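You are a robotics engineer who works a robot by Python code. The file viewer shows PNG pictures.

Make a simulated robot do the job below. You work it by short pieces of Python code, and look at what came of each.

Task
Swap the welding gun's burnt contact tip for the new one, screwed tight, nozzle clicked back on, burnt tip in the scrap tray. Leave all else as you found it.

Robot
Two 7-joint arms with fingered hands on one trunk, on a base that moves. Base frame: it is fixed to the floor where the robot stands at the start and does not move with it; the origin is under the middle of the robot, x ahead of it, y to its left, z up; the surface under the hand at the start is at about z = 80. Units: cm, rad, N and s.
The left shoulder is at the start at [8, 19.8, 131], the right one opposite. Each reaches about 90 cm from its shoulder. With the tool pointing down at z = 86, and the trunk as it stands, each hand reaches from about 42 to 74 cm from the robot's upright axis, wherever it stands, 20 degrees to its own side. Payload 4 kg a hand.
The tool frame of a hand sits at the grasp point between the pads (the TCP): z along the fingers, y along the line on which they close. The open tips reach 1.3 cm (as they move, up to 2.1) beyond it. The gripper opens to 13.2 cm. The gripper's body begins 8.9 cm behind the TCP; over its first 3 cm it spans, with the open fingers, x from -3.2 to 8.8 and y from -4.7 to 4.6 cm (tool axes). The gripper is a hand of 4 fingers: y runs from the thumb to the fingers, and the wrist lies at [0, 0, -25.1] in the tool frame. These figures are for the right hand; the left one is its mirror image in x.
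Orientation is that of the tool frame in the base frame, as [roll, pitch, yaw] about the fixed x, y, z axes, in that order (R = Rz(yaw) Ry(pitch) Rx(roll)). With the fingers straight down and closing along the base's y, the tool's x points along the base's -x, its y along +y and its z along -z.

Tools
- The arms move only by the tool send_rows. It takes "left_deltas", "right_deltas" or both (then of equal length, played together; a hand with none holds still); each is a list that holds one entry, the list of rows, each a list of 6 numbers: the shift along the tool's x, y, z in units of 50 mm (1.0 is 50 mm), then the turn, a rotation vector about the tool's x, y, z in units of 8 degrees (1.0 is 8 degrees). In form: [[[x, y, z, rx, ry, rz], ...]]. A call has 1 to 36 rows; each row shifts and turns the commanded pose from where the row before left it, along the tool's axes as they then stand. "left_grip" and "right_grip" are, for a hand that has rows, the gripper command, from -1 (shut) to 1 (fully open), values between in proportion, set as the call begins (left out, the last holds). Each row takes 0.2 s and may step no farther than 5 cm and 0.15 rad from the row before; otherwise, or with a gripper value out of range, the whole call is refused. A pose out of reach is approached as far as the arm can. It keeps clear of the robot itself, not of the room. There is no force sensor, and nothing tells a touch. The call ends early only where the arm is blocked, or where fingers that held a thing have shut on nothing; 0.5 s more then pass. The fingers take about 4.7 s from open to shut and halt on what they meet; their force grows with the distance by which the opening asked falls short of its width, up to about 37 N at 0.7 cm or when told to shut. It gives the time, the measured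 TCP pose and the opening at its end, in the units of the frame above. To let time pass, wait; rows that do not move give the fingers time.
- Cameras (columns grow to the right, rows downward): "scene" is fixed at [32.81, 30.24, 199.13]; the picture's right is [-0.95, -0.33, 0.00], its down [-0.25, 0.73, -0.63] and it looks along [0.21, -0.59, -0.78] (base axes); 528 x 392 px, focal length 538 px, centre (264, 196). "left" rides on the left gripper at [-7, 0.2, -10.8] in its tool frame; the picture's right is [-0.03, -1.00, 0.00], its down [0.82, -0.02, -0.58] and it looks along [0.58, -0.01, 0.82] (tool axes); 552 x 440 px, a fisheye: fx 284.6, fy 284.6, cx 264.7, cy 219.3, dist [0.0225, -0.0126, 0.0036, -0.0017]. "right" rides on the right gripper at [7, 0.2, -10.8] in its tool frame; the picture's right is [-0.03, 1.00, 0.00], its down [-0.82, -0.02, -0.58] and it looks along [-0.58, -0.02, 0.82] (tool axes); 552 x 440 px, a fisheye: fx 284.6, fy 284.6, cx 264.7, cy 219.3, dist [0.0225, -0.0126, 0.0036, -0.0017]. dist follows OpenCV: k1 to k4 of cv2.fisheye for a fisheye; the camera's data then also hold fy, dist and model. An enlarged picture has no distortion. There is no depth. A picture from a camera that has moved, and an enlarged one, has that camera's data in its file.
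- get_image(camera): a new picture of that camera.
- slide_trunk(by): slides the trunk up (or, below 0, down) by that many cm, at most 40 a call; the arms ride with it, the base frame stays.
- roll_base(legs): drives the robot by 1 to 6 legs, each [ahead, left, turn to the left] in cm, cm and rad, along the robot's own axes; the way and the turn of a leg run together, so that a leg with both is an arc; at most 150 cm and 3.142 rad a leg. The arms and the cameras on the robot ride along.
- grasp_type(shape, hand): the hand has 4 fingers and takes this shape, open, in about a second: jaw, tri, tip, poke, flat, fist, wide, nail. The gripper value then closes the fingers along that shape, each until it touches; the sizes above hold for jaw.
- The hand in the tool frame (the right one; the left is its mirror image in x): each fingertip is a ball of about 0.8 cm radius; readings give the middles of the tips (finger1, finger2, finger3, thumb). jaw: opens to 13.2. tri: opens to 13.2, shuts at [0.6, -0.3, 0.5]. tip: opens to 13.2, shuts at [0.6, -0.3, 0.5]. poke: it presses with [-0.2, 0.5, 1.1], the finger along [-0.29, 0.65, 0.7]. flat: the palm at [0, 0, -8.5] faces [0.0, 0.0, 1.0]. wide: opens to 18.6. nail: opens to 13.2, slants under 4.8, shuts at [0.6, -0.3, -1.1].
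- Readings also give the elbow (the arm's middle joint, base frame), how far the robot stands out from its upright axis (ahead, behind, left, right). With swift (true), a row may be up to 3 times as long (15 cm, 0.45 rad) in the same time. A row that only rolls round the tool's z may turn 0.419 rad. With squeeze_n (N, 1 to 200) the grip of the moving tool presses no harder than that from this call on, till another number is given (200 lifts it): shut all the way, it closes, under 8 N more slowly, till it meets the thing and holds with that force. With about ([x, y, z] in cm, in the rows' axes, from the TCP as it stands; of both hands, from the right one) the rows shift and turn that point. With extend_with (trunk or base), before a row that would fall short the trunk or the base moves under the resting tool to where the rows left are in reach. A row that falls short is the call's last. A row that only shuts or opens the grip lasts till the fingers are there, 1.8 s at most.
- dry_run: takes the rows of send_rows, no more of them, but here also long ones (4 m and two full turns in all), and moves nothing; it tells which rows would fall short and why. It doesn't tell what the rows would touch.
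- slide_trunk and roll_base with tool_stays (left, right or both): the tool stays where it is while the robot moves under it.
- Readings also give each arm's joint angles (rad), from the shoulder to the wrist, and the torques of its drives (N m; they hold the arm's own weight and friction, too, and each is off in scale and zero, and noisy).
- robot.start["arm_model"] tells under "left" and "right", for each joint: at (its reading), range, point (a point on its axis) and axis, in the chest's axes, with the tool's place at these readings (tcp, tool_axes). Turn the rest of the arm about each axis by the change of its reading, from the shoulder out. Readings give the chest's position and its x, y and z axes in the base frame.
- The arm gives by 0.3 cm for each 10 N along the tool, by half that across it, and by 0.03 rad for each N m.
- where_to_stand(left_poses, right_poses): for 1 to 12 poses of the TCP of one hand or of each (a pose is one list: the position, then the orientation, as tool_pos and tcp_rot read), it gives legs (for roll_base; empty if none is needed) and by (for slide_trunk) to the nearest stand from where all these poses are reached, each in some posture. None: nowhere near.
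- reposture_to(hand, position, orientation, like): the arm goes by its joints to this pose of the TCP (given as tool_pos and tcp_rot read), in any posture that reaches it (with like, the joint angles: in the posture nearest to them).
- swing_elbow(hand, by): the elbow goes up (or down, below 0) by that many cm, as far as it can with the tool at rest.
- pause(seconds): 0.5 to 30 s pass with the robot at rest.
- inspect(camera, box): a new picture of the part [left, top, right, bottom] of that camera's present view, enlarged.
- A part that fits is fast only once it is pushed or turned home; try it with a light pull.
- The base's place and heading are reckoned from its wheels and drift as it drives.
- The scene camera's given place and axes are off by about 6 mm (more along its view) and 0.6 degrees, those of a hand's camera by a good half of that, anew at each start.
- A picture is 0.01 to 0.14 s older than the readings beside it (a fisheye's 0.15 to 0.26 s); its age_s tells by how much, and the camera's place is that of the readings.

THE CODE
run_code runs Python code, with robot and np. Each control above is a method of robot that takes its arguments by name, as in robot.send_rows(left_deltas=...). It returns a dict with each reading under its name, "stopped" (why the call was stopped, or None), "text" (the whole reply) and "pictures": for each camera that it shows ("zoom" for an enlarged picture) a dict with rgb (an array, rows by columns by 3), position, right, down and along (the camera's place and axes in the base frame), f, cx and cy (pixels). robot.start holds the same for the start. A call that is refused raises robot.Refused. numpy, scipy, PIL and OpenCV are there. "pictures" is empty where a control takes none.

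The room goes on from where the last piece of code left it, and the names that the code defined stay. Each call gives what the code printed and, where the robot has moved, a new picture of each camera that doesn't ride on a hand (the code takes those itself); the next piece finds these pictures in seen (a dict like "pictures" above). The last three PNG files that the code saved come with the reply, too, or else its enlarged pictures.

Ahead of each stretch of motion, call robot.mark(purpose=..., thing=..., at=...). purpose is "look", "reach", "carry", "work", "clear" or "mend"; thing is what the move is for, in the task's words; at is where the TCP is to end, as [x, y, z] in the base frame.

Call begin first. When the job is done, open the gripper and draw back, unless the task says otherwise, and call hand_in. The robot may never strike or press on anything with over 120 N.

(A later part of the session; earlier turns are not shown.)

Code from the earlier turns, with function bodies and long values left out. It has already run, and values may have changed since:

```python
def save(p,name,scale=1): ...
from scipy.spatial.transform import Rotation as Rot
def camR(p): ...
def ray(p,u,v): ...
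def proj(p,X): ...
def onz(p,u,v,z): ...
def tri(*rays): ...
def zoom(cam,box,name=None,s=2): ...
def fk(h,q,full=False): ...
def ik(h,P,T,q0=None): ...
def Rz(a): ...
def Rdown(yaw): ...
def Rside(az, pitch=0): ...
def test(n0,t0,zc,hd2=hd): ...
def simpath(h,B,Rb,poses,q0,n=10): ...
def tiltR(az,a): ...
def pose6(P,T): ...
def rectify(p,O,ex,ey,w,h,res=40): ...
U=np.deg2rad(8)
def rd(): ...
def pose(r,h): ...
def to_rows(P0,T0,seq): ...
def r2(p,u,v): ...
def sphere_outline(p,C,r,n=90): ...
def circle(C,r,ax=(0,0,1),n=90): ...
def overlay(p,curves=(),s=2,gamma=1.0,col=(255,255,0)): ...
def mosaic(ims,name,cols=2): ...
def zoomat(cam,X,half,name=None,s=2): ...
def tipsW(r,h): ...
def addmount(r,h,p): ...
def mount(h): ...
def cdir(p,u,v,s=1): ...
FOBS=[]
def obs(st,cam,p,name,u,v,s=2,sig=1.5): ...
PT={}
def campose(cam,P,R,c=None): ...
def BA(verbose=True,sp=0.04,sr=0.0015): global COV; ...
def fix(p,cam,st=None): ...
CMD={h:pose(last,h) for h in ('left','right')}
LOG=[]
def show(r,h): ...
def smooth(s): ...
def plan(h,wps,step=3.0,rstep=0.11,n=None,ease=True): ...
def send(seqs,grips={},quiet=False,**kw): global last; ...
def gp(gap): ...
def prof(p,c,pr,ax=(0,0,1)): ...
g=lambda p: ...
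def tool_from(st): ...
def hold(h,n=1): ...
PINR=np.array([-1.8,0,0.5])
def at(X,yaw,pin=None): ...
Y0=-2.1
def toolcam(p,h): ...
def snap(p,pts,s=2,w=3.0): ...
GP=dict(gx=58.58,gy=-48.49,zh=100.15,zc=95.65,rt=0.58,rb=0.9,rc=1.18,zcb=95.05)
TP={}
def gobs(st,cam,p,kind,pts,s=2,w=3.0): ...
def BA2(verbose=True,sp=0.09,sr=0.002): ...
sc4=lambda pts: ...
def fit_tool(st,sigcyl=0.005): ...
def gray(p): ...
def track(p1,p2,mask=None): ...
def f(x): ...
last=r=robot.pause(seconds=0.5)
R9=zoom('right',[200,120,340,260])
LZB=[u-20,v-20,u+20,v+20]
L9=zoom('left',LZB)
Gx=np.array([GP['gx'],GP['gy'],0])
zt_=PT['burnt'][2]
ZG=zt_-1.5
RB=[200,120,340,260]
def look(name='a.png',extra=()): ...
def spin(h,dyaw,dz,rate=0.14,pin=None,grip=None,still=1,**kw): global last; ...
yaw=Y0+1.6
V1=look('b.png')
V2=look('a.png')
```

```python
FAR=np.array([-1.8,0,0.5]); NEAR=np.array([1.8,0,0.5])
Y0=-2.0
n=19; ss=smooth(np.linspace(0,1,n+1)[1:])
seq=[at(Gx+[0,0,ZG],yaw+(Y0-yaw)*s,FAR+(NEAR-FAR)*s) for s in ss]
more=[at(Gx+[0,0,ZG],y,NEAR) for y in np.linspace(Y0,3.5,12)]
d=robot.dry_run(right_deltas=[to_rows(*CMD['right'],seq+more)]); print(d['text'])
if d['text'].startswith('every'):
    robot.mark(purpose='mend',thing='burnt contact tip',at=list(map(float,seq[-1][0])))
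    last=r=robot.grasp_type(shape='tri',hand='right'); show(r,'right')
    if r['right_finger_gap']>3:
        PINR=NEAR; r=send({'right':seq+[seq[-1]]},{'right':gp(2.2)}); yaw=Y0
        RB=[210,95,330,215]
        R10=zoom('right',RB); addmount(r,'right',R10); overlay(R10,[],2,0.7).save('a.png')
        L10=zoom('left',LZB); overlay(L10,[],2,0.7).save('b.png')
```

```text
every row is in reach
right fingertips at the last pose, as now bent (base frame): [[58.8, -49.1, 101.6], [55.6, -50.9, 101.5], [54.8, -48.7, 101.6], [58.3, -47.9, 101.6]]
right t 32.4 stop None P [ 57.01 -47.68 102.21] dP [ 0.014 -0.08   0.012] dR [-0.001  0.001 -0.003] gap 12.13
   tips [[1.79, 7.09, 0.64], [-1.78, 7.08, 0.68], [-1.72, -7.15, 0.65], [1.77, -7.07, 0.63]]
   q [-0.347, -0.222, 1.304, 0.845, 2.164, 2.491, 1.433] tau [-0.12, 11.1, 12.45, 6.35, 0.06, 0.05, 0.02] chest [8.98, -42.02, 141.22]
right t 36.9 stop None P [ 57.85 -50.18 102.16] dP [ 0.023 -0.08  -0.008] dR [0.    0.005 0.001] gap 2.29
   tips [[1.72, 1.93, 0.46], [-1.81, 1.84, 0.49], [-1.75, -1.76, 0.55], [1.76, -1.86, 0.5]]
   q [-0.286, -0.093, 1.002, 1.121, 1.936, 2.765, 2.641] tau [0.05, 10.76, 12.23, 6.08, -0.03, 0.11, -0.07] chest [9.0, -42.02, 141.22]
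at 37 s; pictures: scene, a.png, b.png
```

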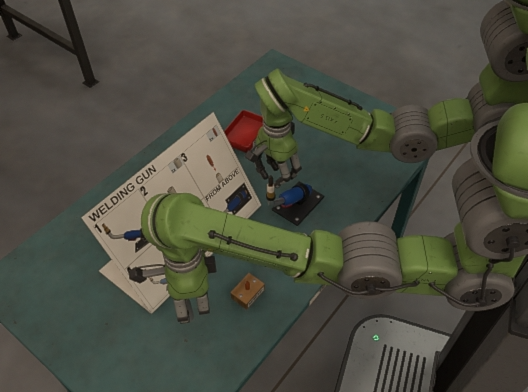

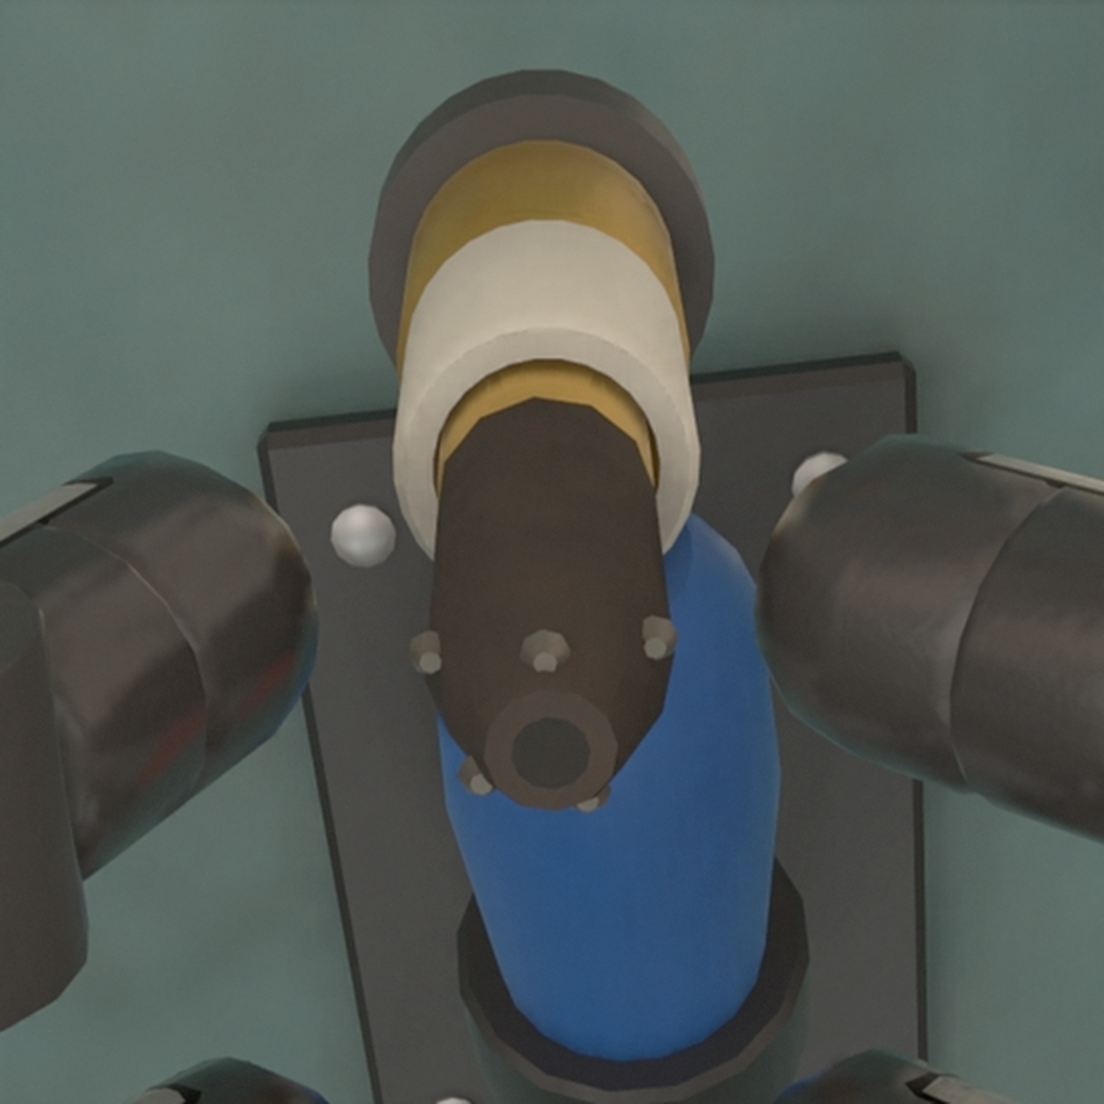

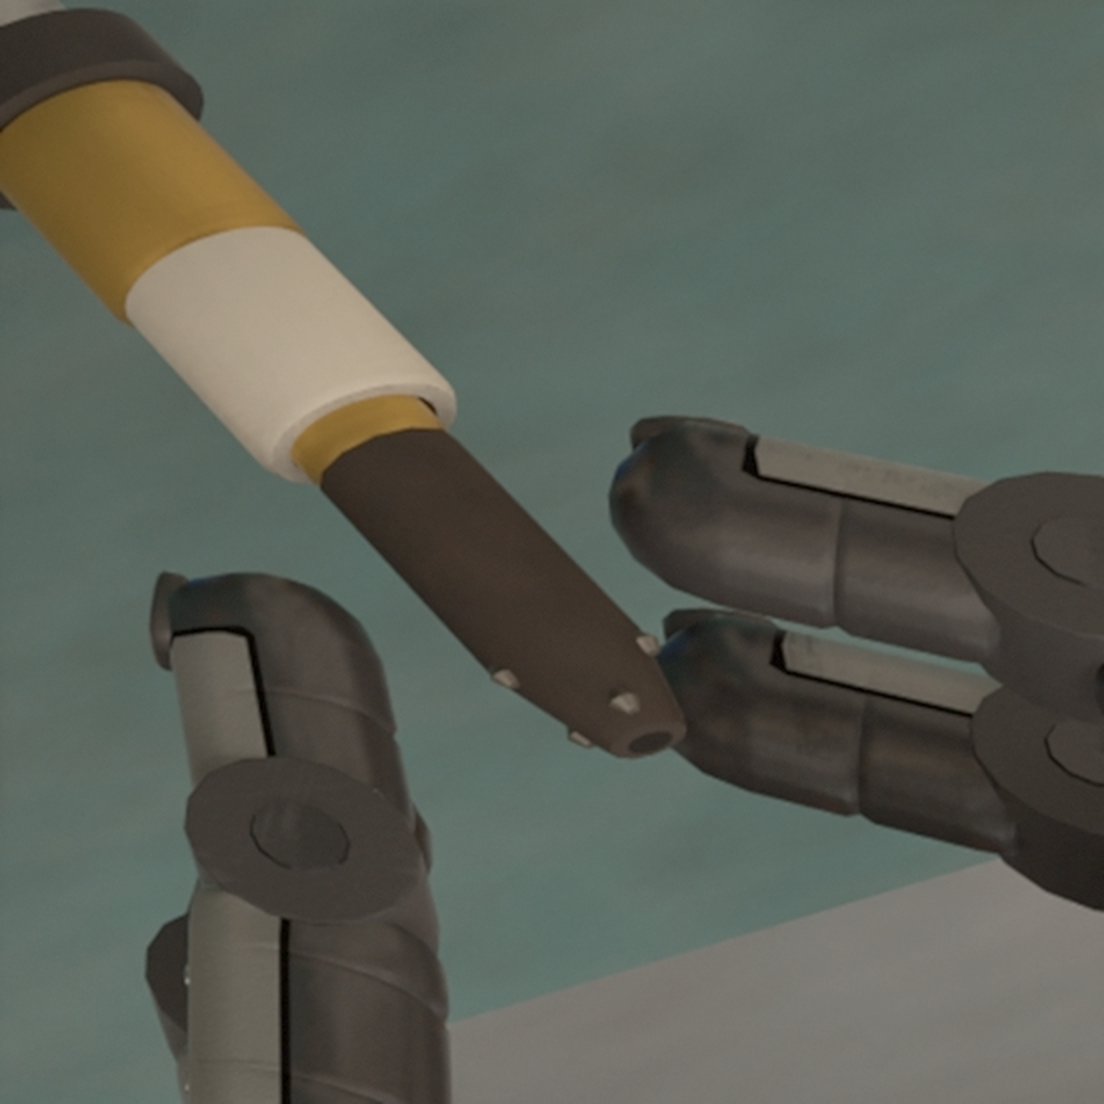

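```python
obs('R10','right',R10,'burnt',551,752); obs('R10','right',R10,'sb',363,535); TP['R10']=np.array(r['right_tool_pos'])
gobs('R10','right',R10,('cyl','rt'),[(436,530),(432,585),(661,520),(668,590)])
gobs('R10','right',R10,('circ','rt','zh'),[(462,436),(508,407),(565,401),(615,424)])
gobs('R10','right',R10,('circ','rb','zc'),[(428,208),(470,162),(540,140),(610,160),(652,203)])
gobs('R10','right',R10,('circ','rc','zcb'),[(400,150),(450,98),(540,69),(625,95),(678,145)])
gobs('R10','right',R10,('cyl','rb'),[(403,305),(682,300)])
gobs('L7','left',L10,('sph','R10',(1.8,1.9,.5)),[(610,506),(620,542),(646,572),(685,596),(618,474)])
gobs('L7','left',L10,('sph','R10',(1.8,-1.9,.5)),[(250,573),(290,579),(328,596),(360,628),(380,665)])
gobs('L7','left',L10,('cyl','rt'),[(350,519),(400,573),(460,637)])
for C,pts in [((1.8,-1.9,.5),[(155,451),(230,477),(285,523),(311,575),(317,635),(300,700)]),((1.8,1.9,.5),[(910,435),(850,457),(792,503),(765,555),(756,615),(778,685)])]:
    for u,v in snap(R10,pts): FOBS.append(('right',np.array(C),cdir(R10,u,v)))
BA2()
G2=np.array([GP['gx'],GP['gy'],0])
for s in ('R9','R10'):
    P,T=tool_from(s); print(P,CMD['right'][0],'tip in tool',T.T@(PT['burnt']-P),'holder',T.T@(G2+[0,0,GP['zh']]-P), Rot.from_matrix(T@CMD['right'][1].T).as_rotvec())
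```

```text
cost 35.96161986522026 rad 0.809363342602427 {'gx': 58.588, 'gy': -48.476, 'zh': 100.2, 'zc': 95.967, 'rt': 0.588, 'rb': 0.921, 'rc': 1.199, 'zcb': 95.181}
left [-0.04  -0.307 -0.415] [-0.728 -1.351 -6.27 ]
right [-0.168  0.32   0.047] [-3.148 -2.438 -0.545]
scene [0.433 0.503 0.623] [-2.036 -5.703  5.925]
burnt [ 58.581 -48.476 103.201]
new [ 57.999 -29.251  86.01 ]
k1 [ 56.811 -25.165  82.952]
sa [ 49.769 -63.973  80.809]
bad []
('L7', ('sph', 'R8', (-1.8, 1.9, 0.5)), array([-0.01 ,  0.018,  0.04 ,  0.054, -0.044]))
('L7', ('sph', 'R8', (1.8, -1.9, 0.5)), array([-0.06 , -0.053, -0.05 ]))
('L7', ('sph', 'R9', (1.8, 1.9, 0.5)), array([ 0.008, -0.015, -0.03 , -0.045,  0.025]))
('L7', ('sph', 'R10', (1.8, -1.9, 0.5)), array([ 0.02 ,  0.011,  0.002, -0.023, -0.041]))
[ 59.427 -46.985 102.296] [ 57.827 -50.1   102.168] tip in tool [-1.715  0.02  -0.904] holder [-1.711  0.033  2.097] [ 0.001  0.002 -0.1  ]
[ 57.775 -50.123 102.114] [ 57.827 -50.1   102.168] tip in tool [ 1.828  0.044 -1.095] holder [1.843 0.061 1.906] [-0.002  0.005  0.001]
at 37 s; pictures: none, as the robot has not moved
```

```python
Gx=G2; zt_=PT['burnt'][2]; P,T=tool_from('R10'); CMD['right']=(P,CMD['right'][1]); ZG=P[2]-0.5
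r=send({'right':[at(Gx+[0,0,ZG],Y0)]*9},{'right':-1})
V3=look('a.png')
robot.mark(purpose='work',thing='burnt contact tip',at=list(map(float,at(Gx+[0,0,ZG],3.4)[0])))
r=spin('right',0.9,0.0); yaw=Y0+0.9
V4=look('b.png')
```

```text
right t 40.4 stop None P [ 57.69 -50.13 101.97] dP [-0.149 -0.017 -0.144] dR [-0.001  0.008  0.001] gap 0.51
   tips [[1.73, 1.12, 0.46], [-1.81, 0.59, 0.37], [-1.79, -0.34, 0.39], [1.77, -0.94, 0.37]]
   q [-0.288, -0.093, 1.0, 1.121, 1.936, 2.761, 2.642] tau [0.04, 13.62, 13.43, 7.48, 0.01, -0.07, -0.14] chest [8.99, -42.04, 141.22]
right t 43.5 stop None P [ 59.47 -50.11 102.08] dP [ 0.066 -0.029 -0.034] dR [-0.006  0.    -0.002] gap 0.5
   tips [[1.73, 1.12, 0.46], [-1.85, 0.55, 0.38], [-1.79, -0.34, 0.39], [1.92, -0.87, 0.35]]
   q [-0.281, -0.086, 1.1, 0.962, 2.072, 2.599, 1.878] tau [-0.75, 12.96, 14.26, 8.47, 0.54, 0.63, -0.04] chest [9.05, -42.08, 141.27]
at 43 s; pictures: scene, a.png, b.png
```

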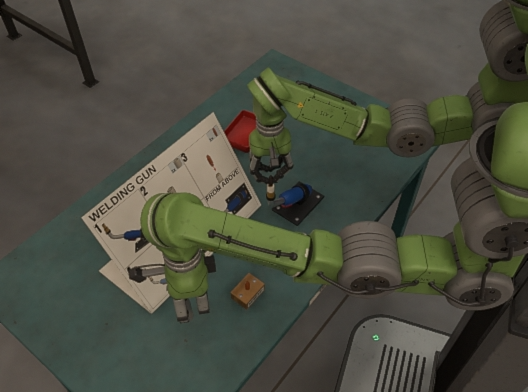

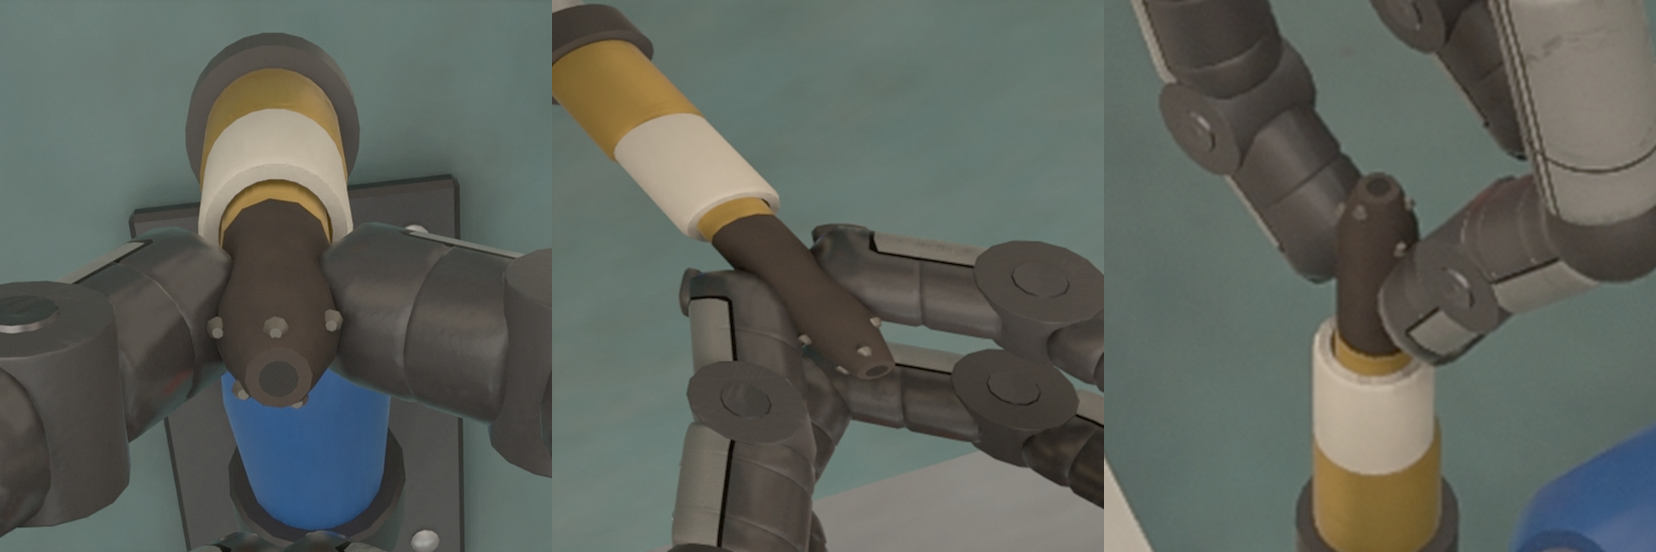

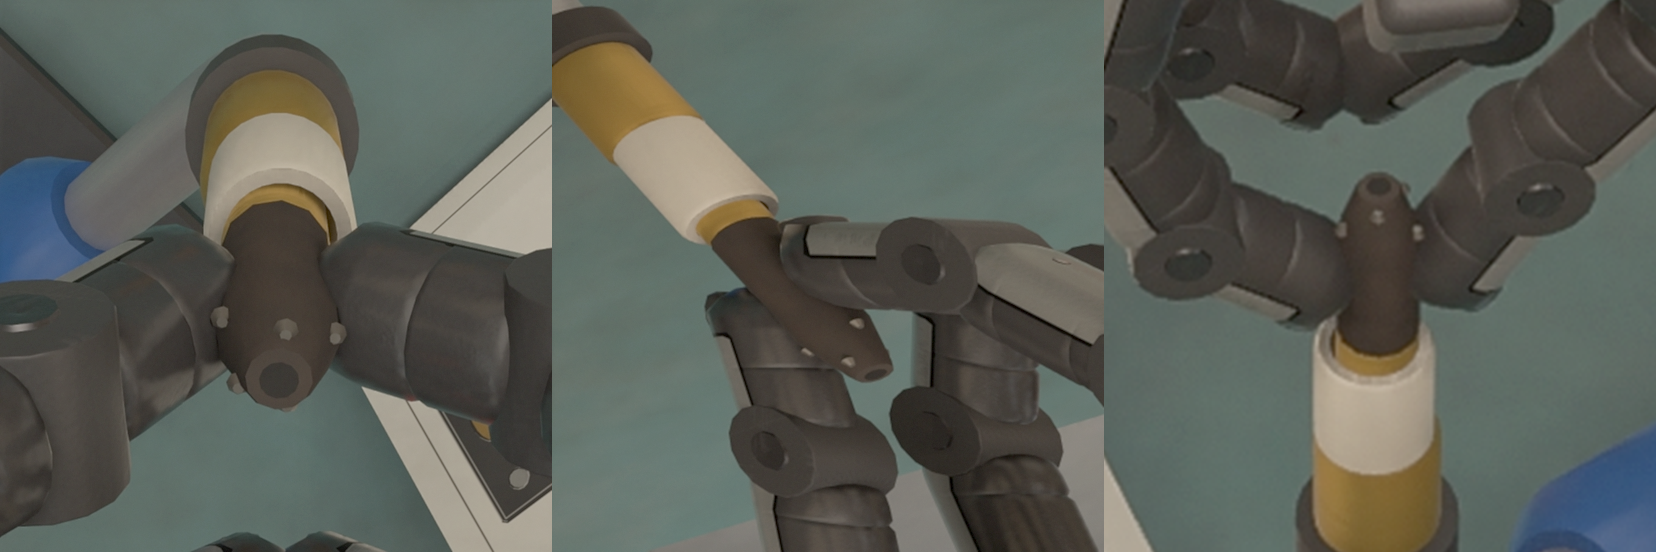

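```python
print(spin('right',4.5,0.12,rate=0.2,dry=True)['text'])
try:
    r=spin('right',4.5,0.12,rate=0.2)
except robot.Refused as e:
    print('refused',e); r=spin('right',4.5,0.12)
yaw+=4.5
V5=look('b.png')
overlay(V5[1],[],2,0.7).save('a.png')
```

```text
every row is in reach
right fingertips at the last pose, as now bent (base frame): [[58.9, -49.5, 101.9], [55.3, -49.9, 101.9], [55.1, -49.1, 101.9], [58.5, -47.6, 101.9]]
refused row 2 steps farther than a row can; nothing moved
right t 51.0 stop None P [ 56.73 -48.82 102.18] dP [-0.117  0.116 -0.054] dR [ 0.004  0.003 -0.001] gap 0.5
   tips [[1.73, 1.12, 0.46], [-1.85, 0.55, 0.38], [-1.79, -0.34, 0.39], [1.82, -1.04, 0.38]]
   q [-0.319, -0.34, 1.684, 0.429, 2.36, 2.217, -2.304] tau [-0.29, 12.05, 14.37, 8.27, 0.1, -0.53, -0.05] chest [8.95, -42.02, 140.8]
at 51 s; pictures: scene, b.png, a.png
```

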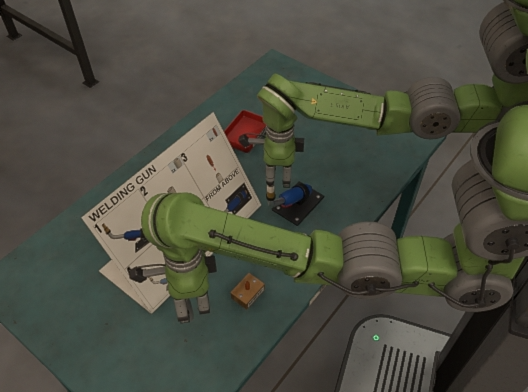

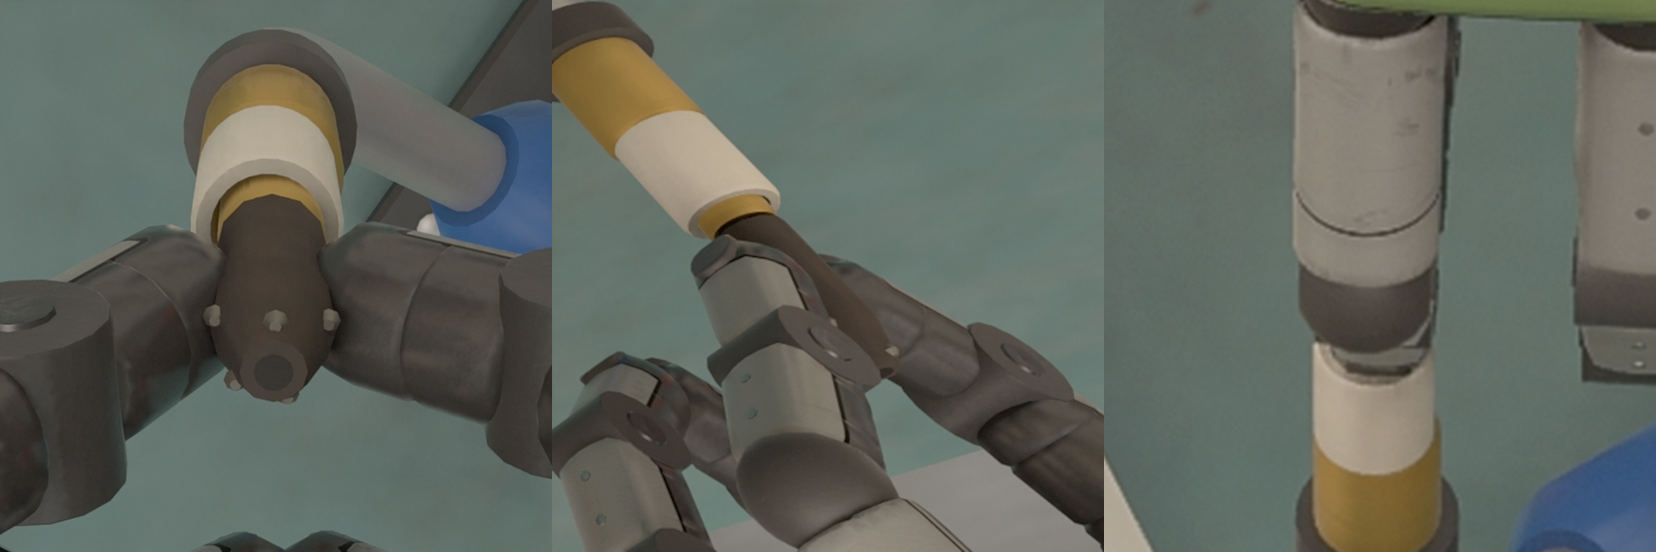

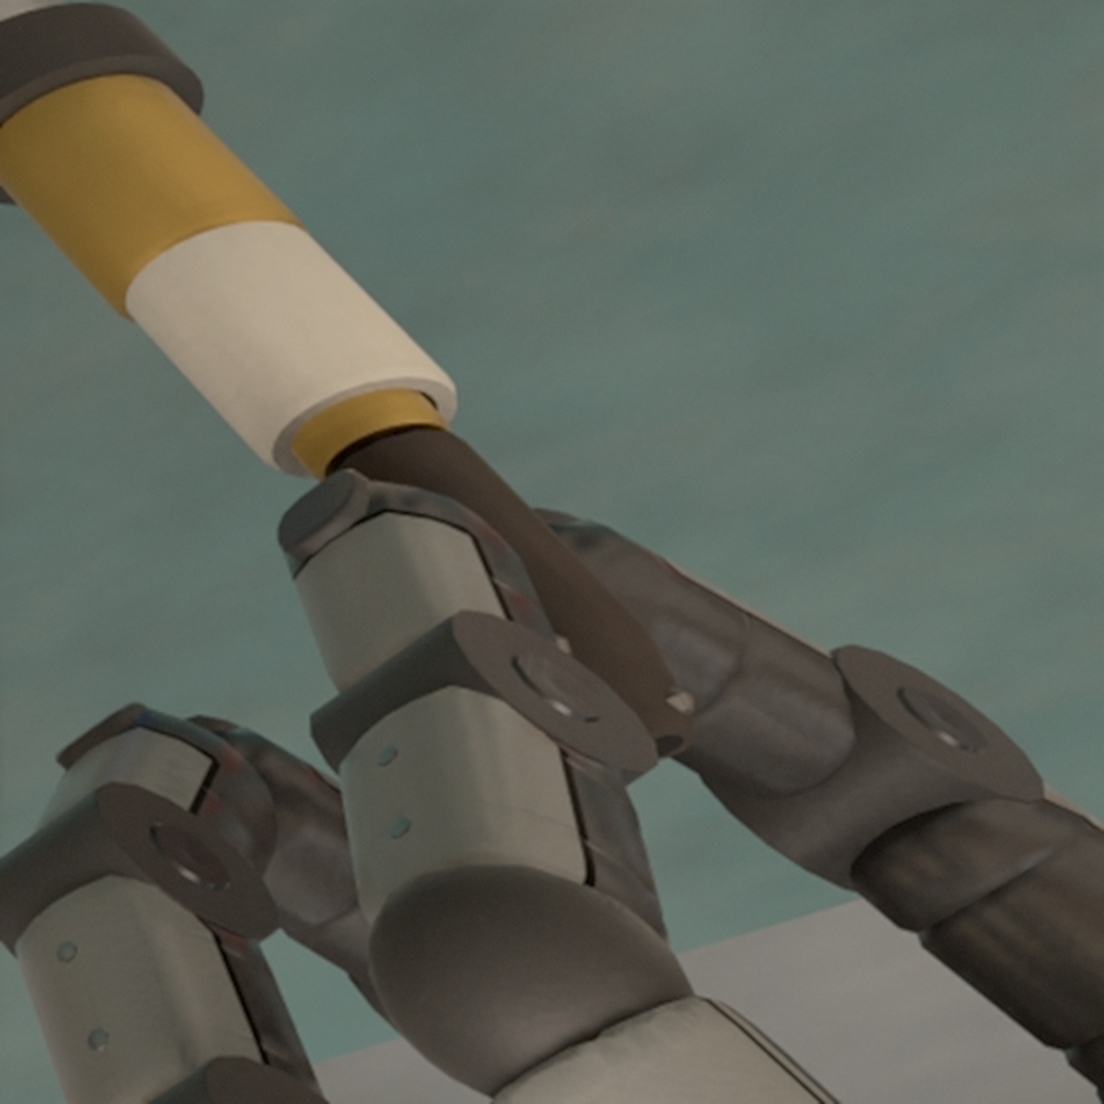

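```python
r=spin('right',0.4,0.25,still=2); yaw+=0.4
V6=look('b.png')
overlay(V6[1],[],2,0.7).save('a.png')
```

```text
right t 52.7 stop None P [ 56.99 -49.62 102.1 ] dP [-0.174 -0.042 -0.384] dR [0.001 0.01  0.005] gap 0.5
   tips [[1.73, 1.12, 0.46], [-1.85, 0.58, 0.48], [-1.79, -0.34, 0.39], [1.82, -1.04, 0.38]]
   q [-0.302, -0.326, 1.681, 0.429, 2.34, 2.244, -2.744] tau [0.14, 14.52, 16.66, 9.8, 0.25, -0.26, -0.02] chest [8.97, -42.18, 140.45]
at 53 s; pictures: scene, b.png, a.png
```

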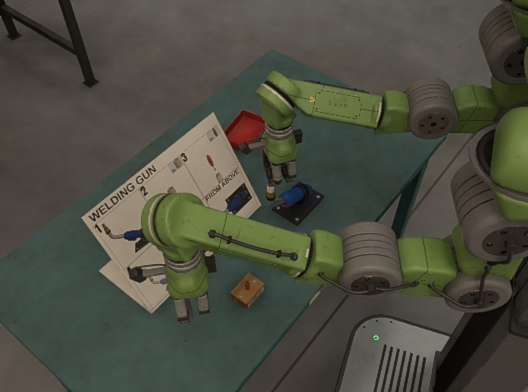

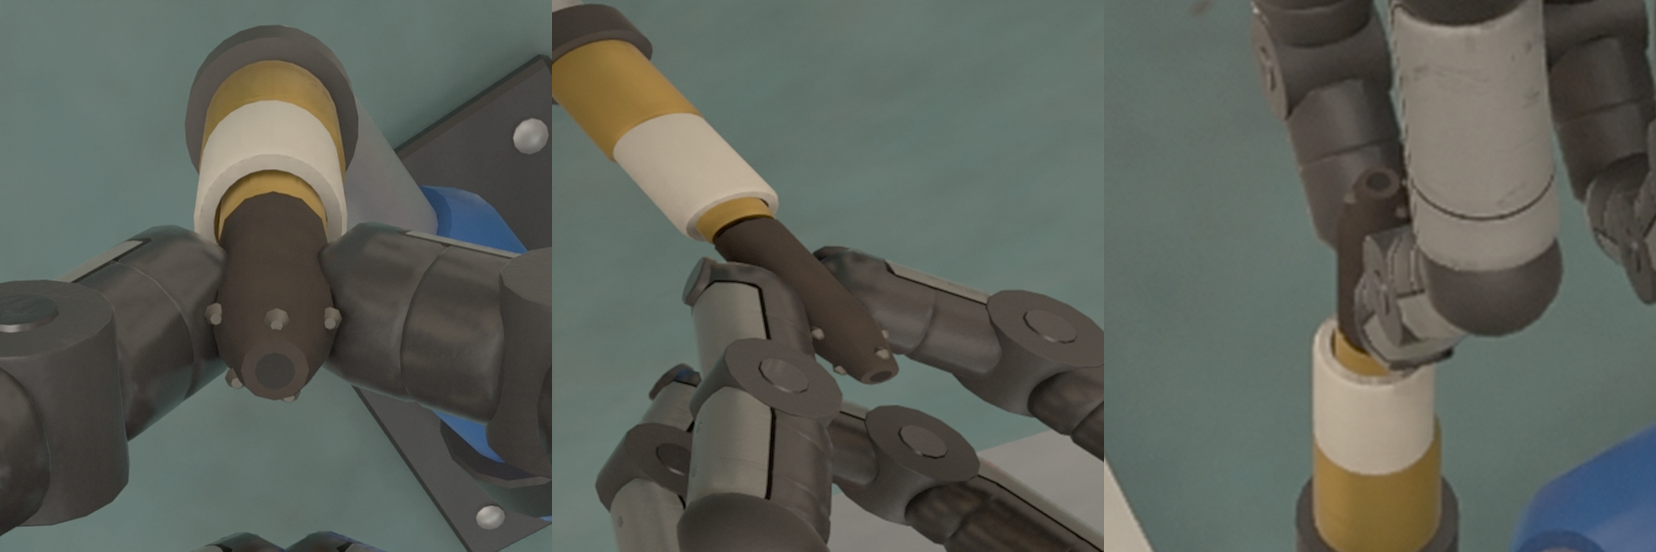

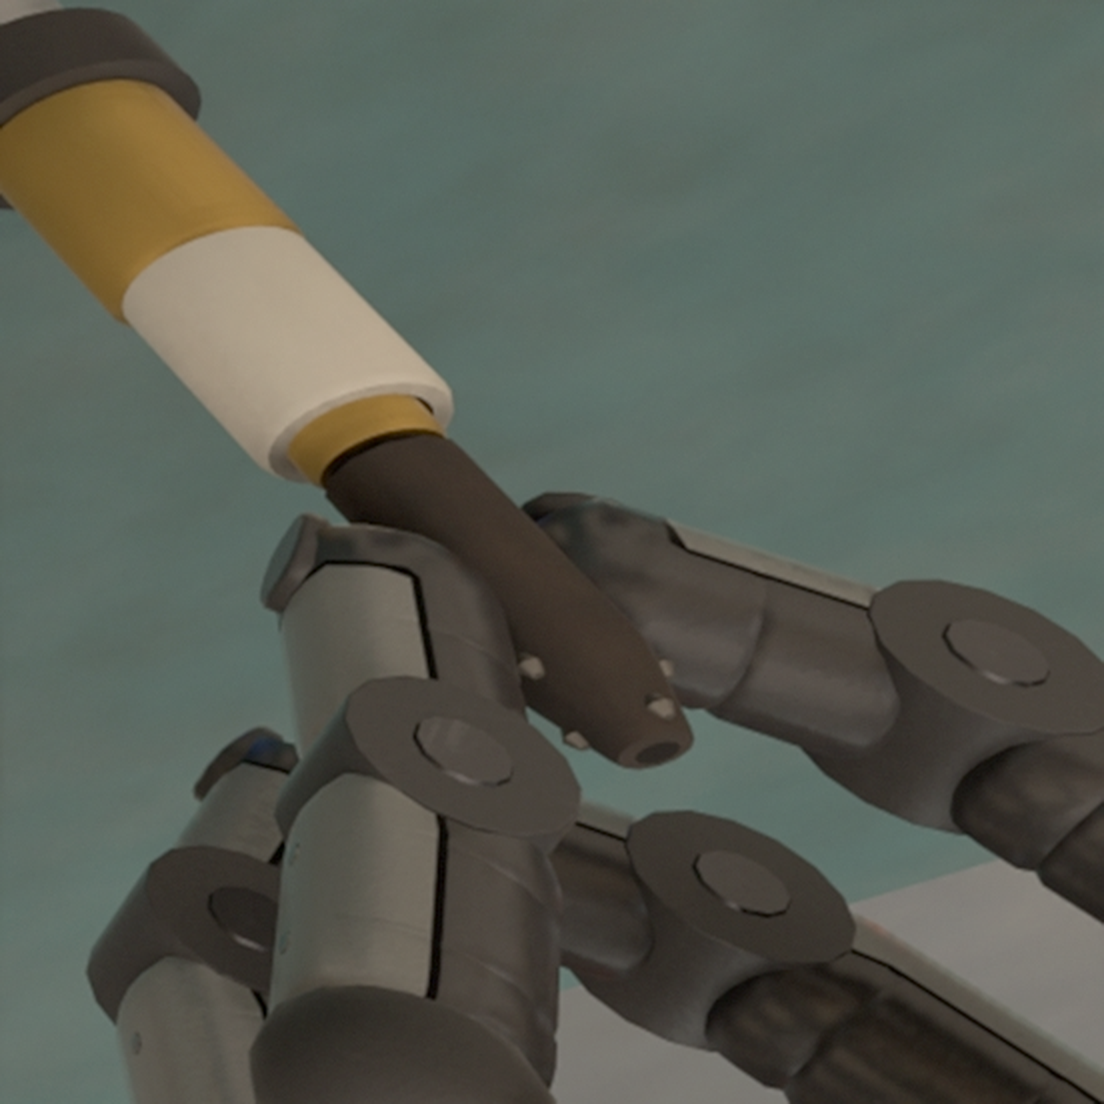

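```python
def windback(y1,z1,gap=2.8,wait=4,rate=0.33,xy=None):
    global yaw
    c=(Gx if xy is None else xy)+[0,0,z1]; n=int(np.ceil(abs(y1-yaw)/rate))+3
    w=np.ones(n); w[[0,-1]]=0.25; w[[1,-2]]=0.5; w[[2,-3]]=0.75; s=np.cumsum(w)/w.sum()
    seq=[at(c,yaw)]*wait+[at(c,yaw+(y1-yaw)*k) for k in s]; seq+= [seq[-1]]*2
    r=send({'right':seq},{'right':gp(gap)},swift=True); yaw=y1; return r
r=windback(-2.0,ZG+0.13)
V7=look('b.png'); mosaic([overlay(R10,[],1.5,0.7),overlay(V7[0],[],1.5,0.7)],'a.png')
```

```text
right t 59.3 stop None P [ 57.97 -50.04 102.17] dP [ 0.131  0.073 -0.074] dR [ 0.001  0.004 -0.001] gap 2.93
   tips [[1.82, 2.31, 0.46], [-1.78, 2.23, 0.52], [-1.76, -2.26, 0.5], [1.82, -2.23, 0.47]]
   q [-0.288, -0.054, 0.937, 1.18, 1.831, 2.88, 2.536] tau [0.22, 11.61, 11.54, 6.49, -0.03, 0.04, -0.14] chest [8.92, -41.98, 140.78]
at 59 s; pictures: scene, b.png, a.png
```

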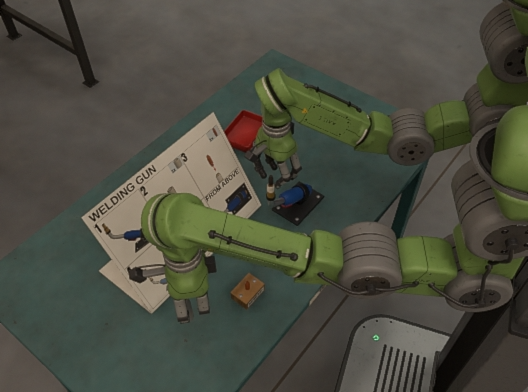

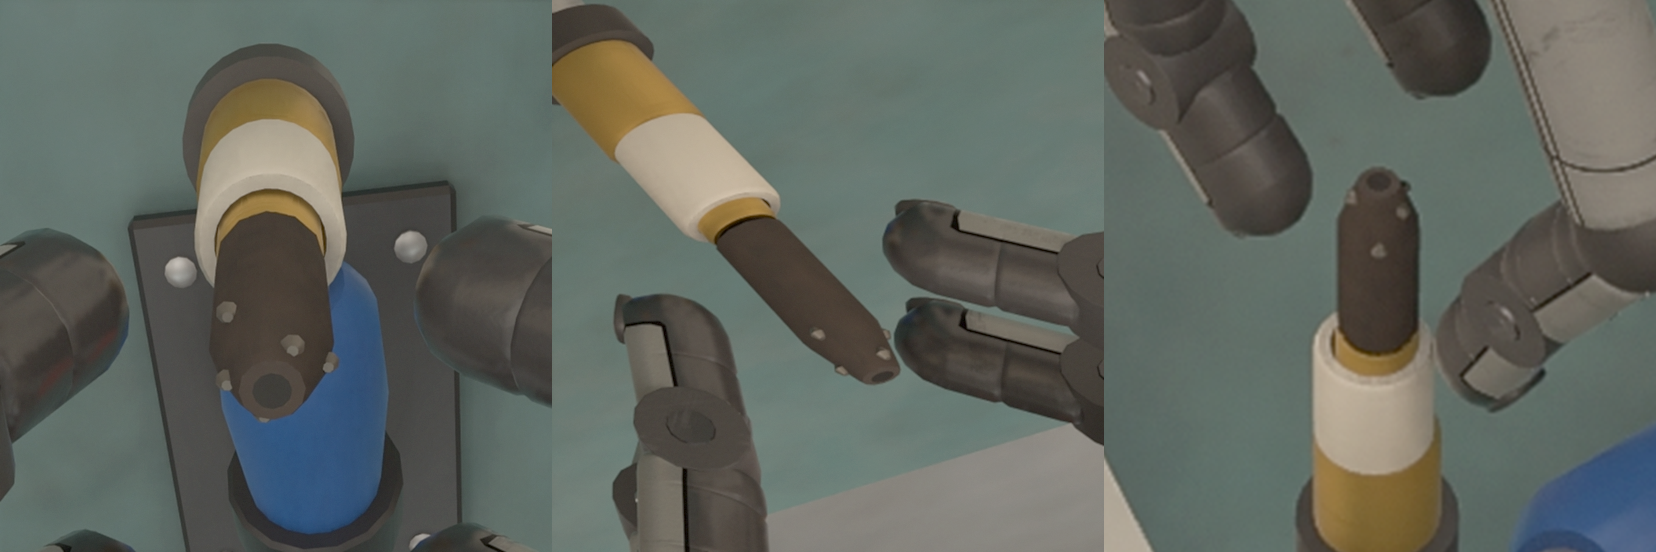

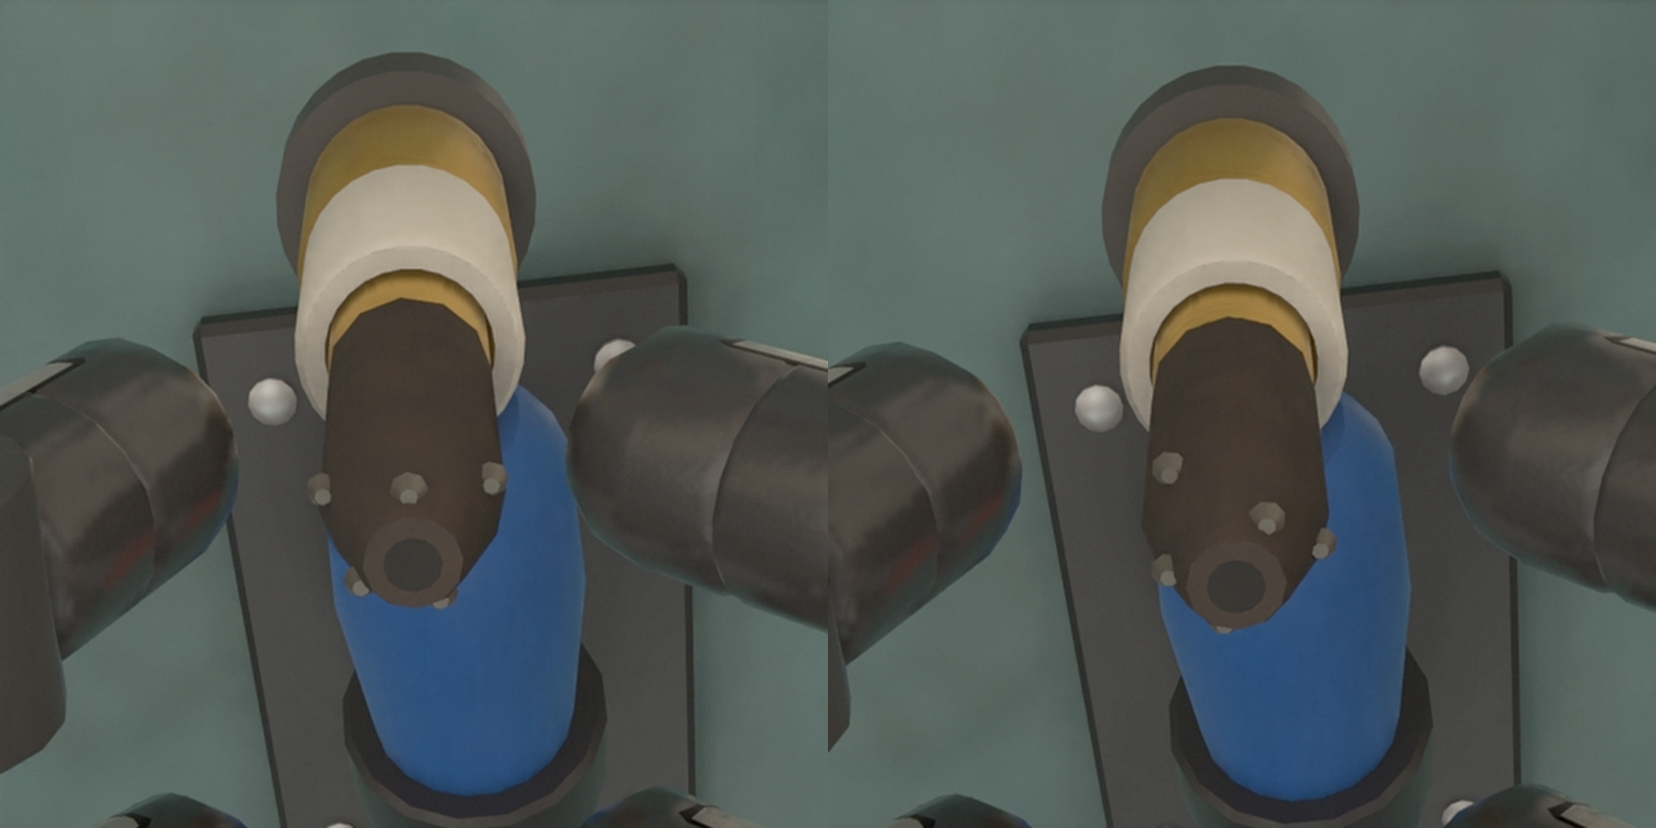

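```python
P,T=CMD['right']; CMD['right']=(P+T@[0.07,0,0],T)
r=send({'right':[(P,T)]*5},{'right':-1})
r=spin('right',2.9,0.065+0.15,still=1); yaw+=2.9
V8=look('b.png'); overlay(V8[1],[],2,0.7).save('a.png')
```

```text
right t 62.8 stop None P [ 57.8  -50.21 102.09] dP [-0.039 -0.097 -0.154] dR [-0.002  0.004 -0.001] gap 0.6
   tips [[1.79, 1.03, 0.52], [-1.81, 0.49, 0.32], [-1.75, -0.39, 0.44], [1.75, -0.97, 0.4]]
   q [-0.288, -0.059, 0.939, 1.183, 1.827, 2.878, 2.536] tau [0.29, 12.17, 12.86, 7.19, -0.01, -0.02, 0.01] chest [8.96, -41.96, 140.78]
right t 67.9 stop None P [ 59.87 -46.94 102.1 ] dP [ 0.164  0.126 -0.359] dR [ 0.007 -0.001  0.006] gap 0.61
   tips [[1.79, 1.03, 0.52], [-1.81, 0.49, 0.32], [-1.75, -0.39, 0.44], [1.97, -0.95, 0.45]]
   q [-0.339, -0.112, 1.309, 0.681, 2.25, 2.386, 0.096] tau [0.66, 13.31, 14.44, 7.75, -0.43, 0.34, -0.01] chest [9.14, -41.95, 141.15]
at 68 s; pictures: scene, b.png, a.png
```

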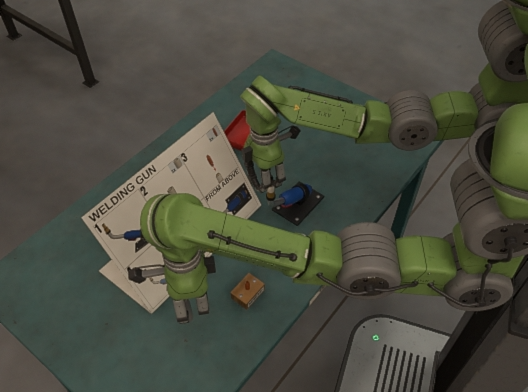

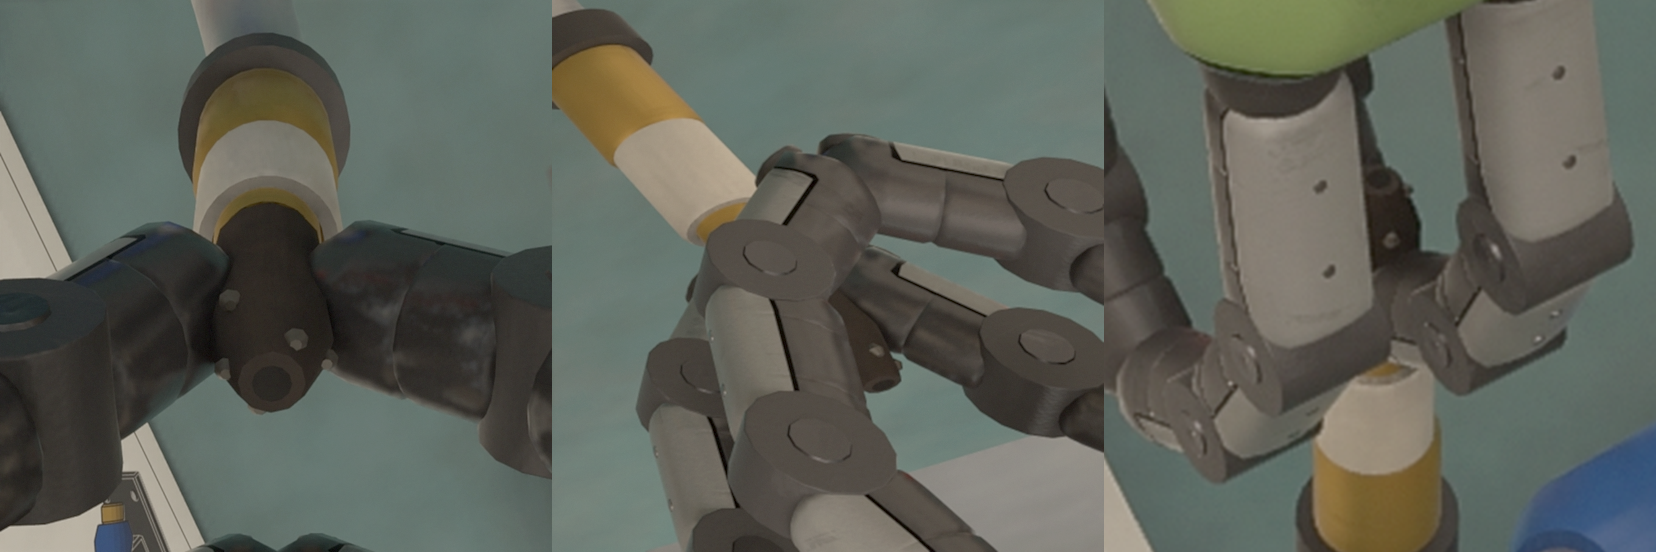

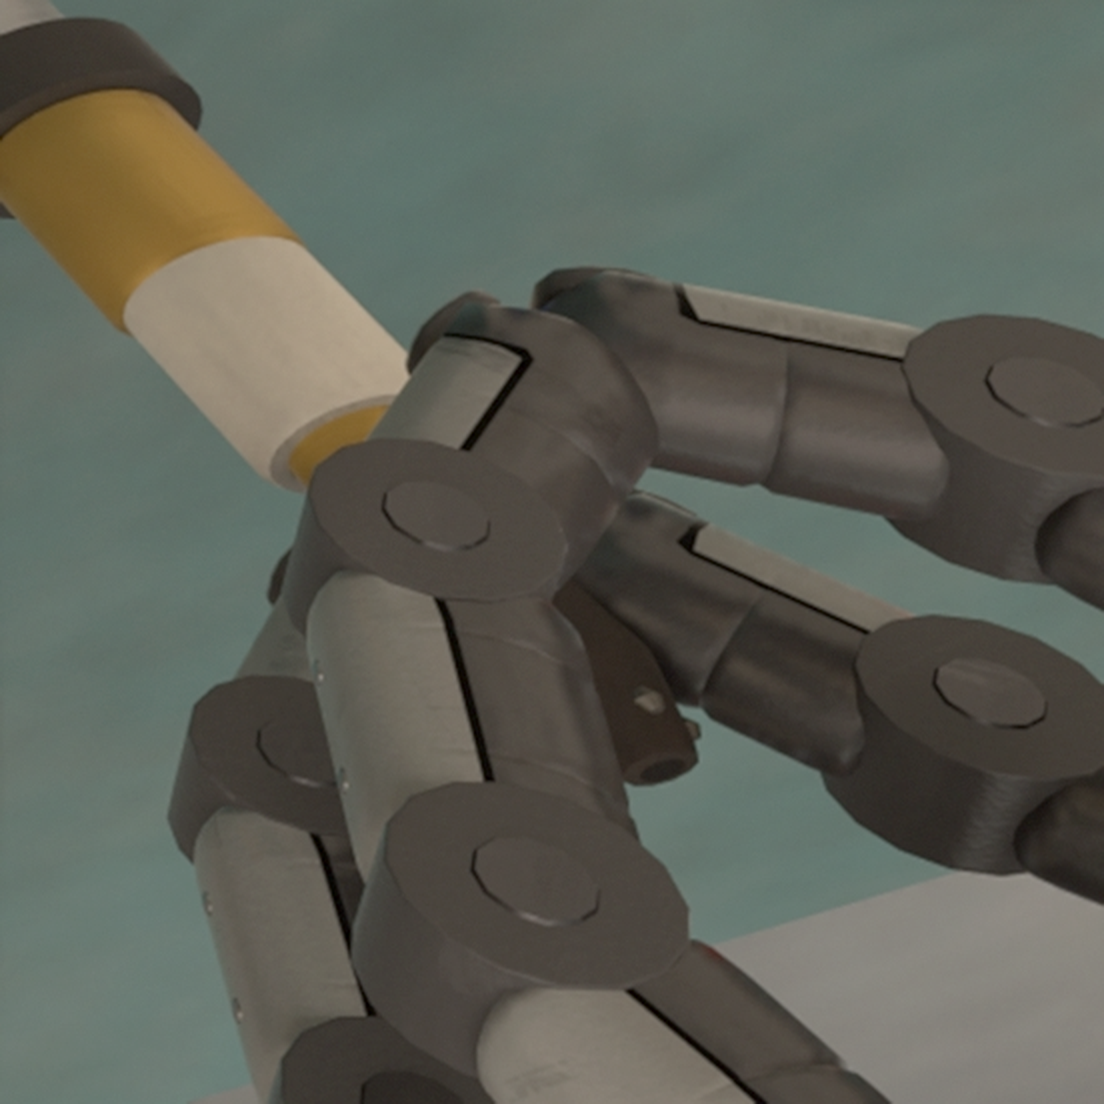

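```python
r=spin('right',2.9,0.065,still=2); yaw+=2.9
V9=look('b.png'); overlay(V9[1],[],2,0.7).save('a.png')
```

```text
right t 73.2 stop None P [ 57.28 -49.73 102.17] dP [ 0.116 -0.152 -0.354] dR [-0.001  0.003 -0.001] gap 0.59
   tips [[1.79, 1.03, 0.52], [-1.81, 0.49, 0.32], [-1.75, -0.39, 0.44], [1.81, -1.01, 0.43]]
   q [-0.304, -0.332, 1.682, 0.426, 2.349, 2.224, -2.728] tau [1.46, 12.26, 14.95, 8.42, -0.53, -0.27, 0.01] chest [9.05, -41.91, 140.88]
at 73 s; pictures: scene, b.png, a.png
```

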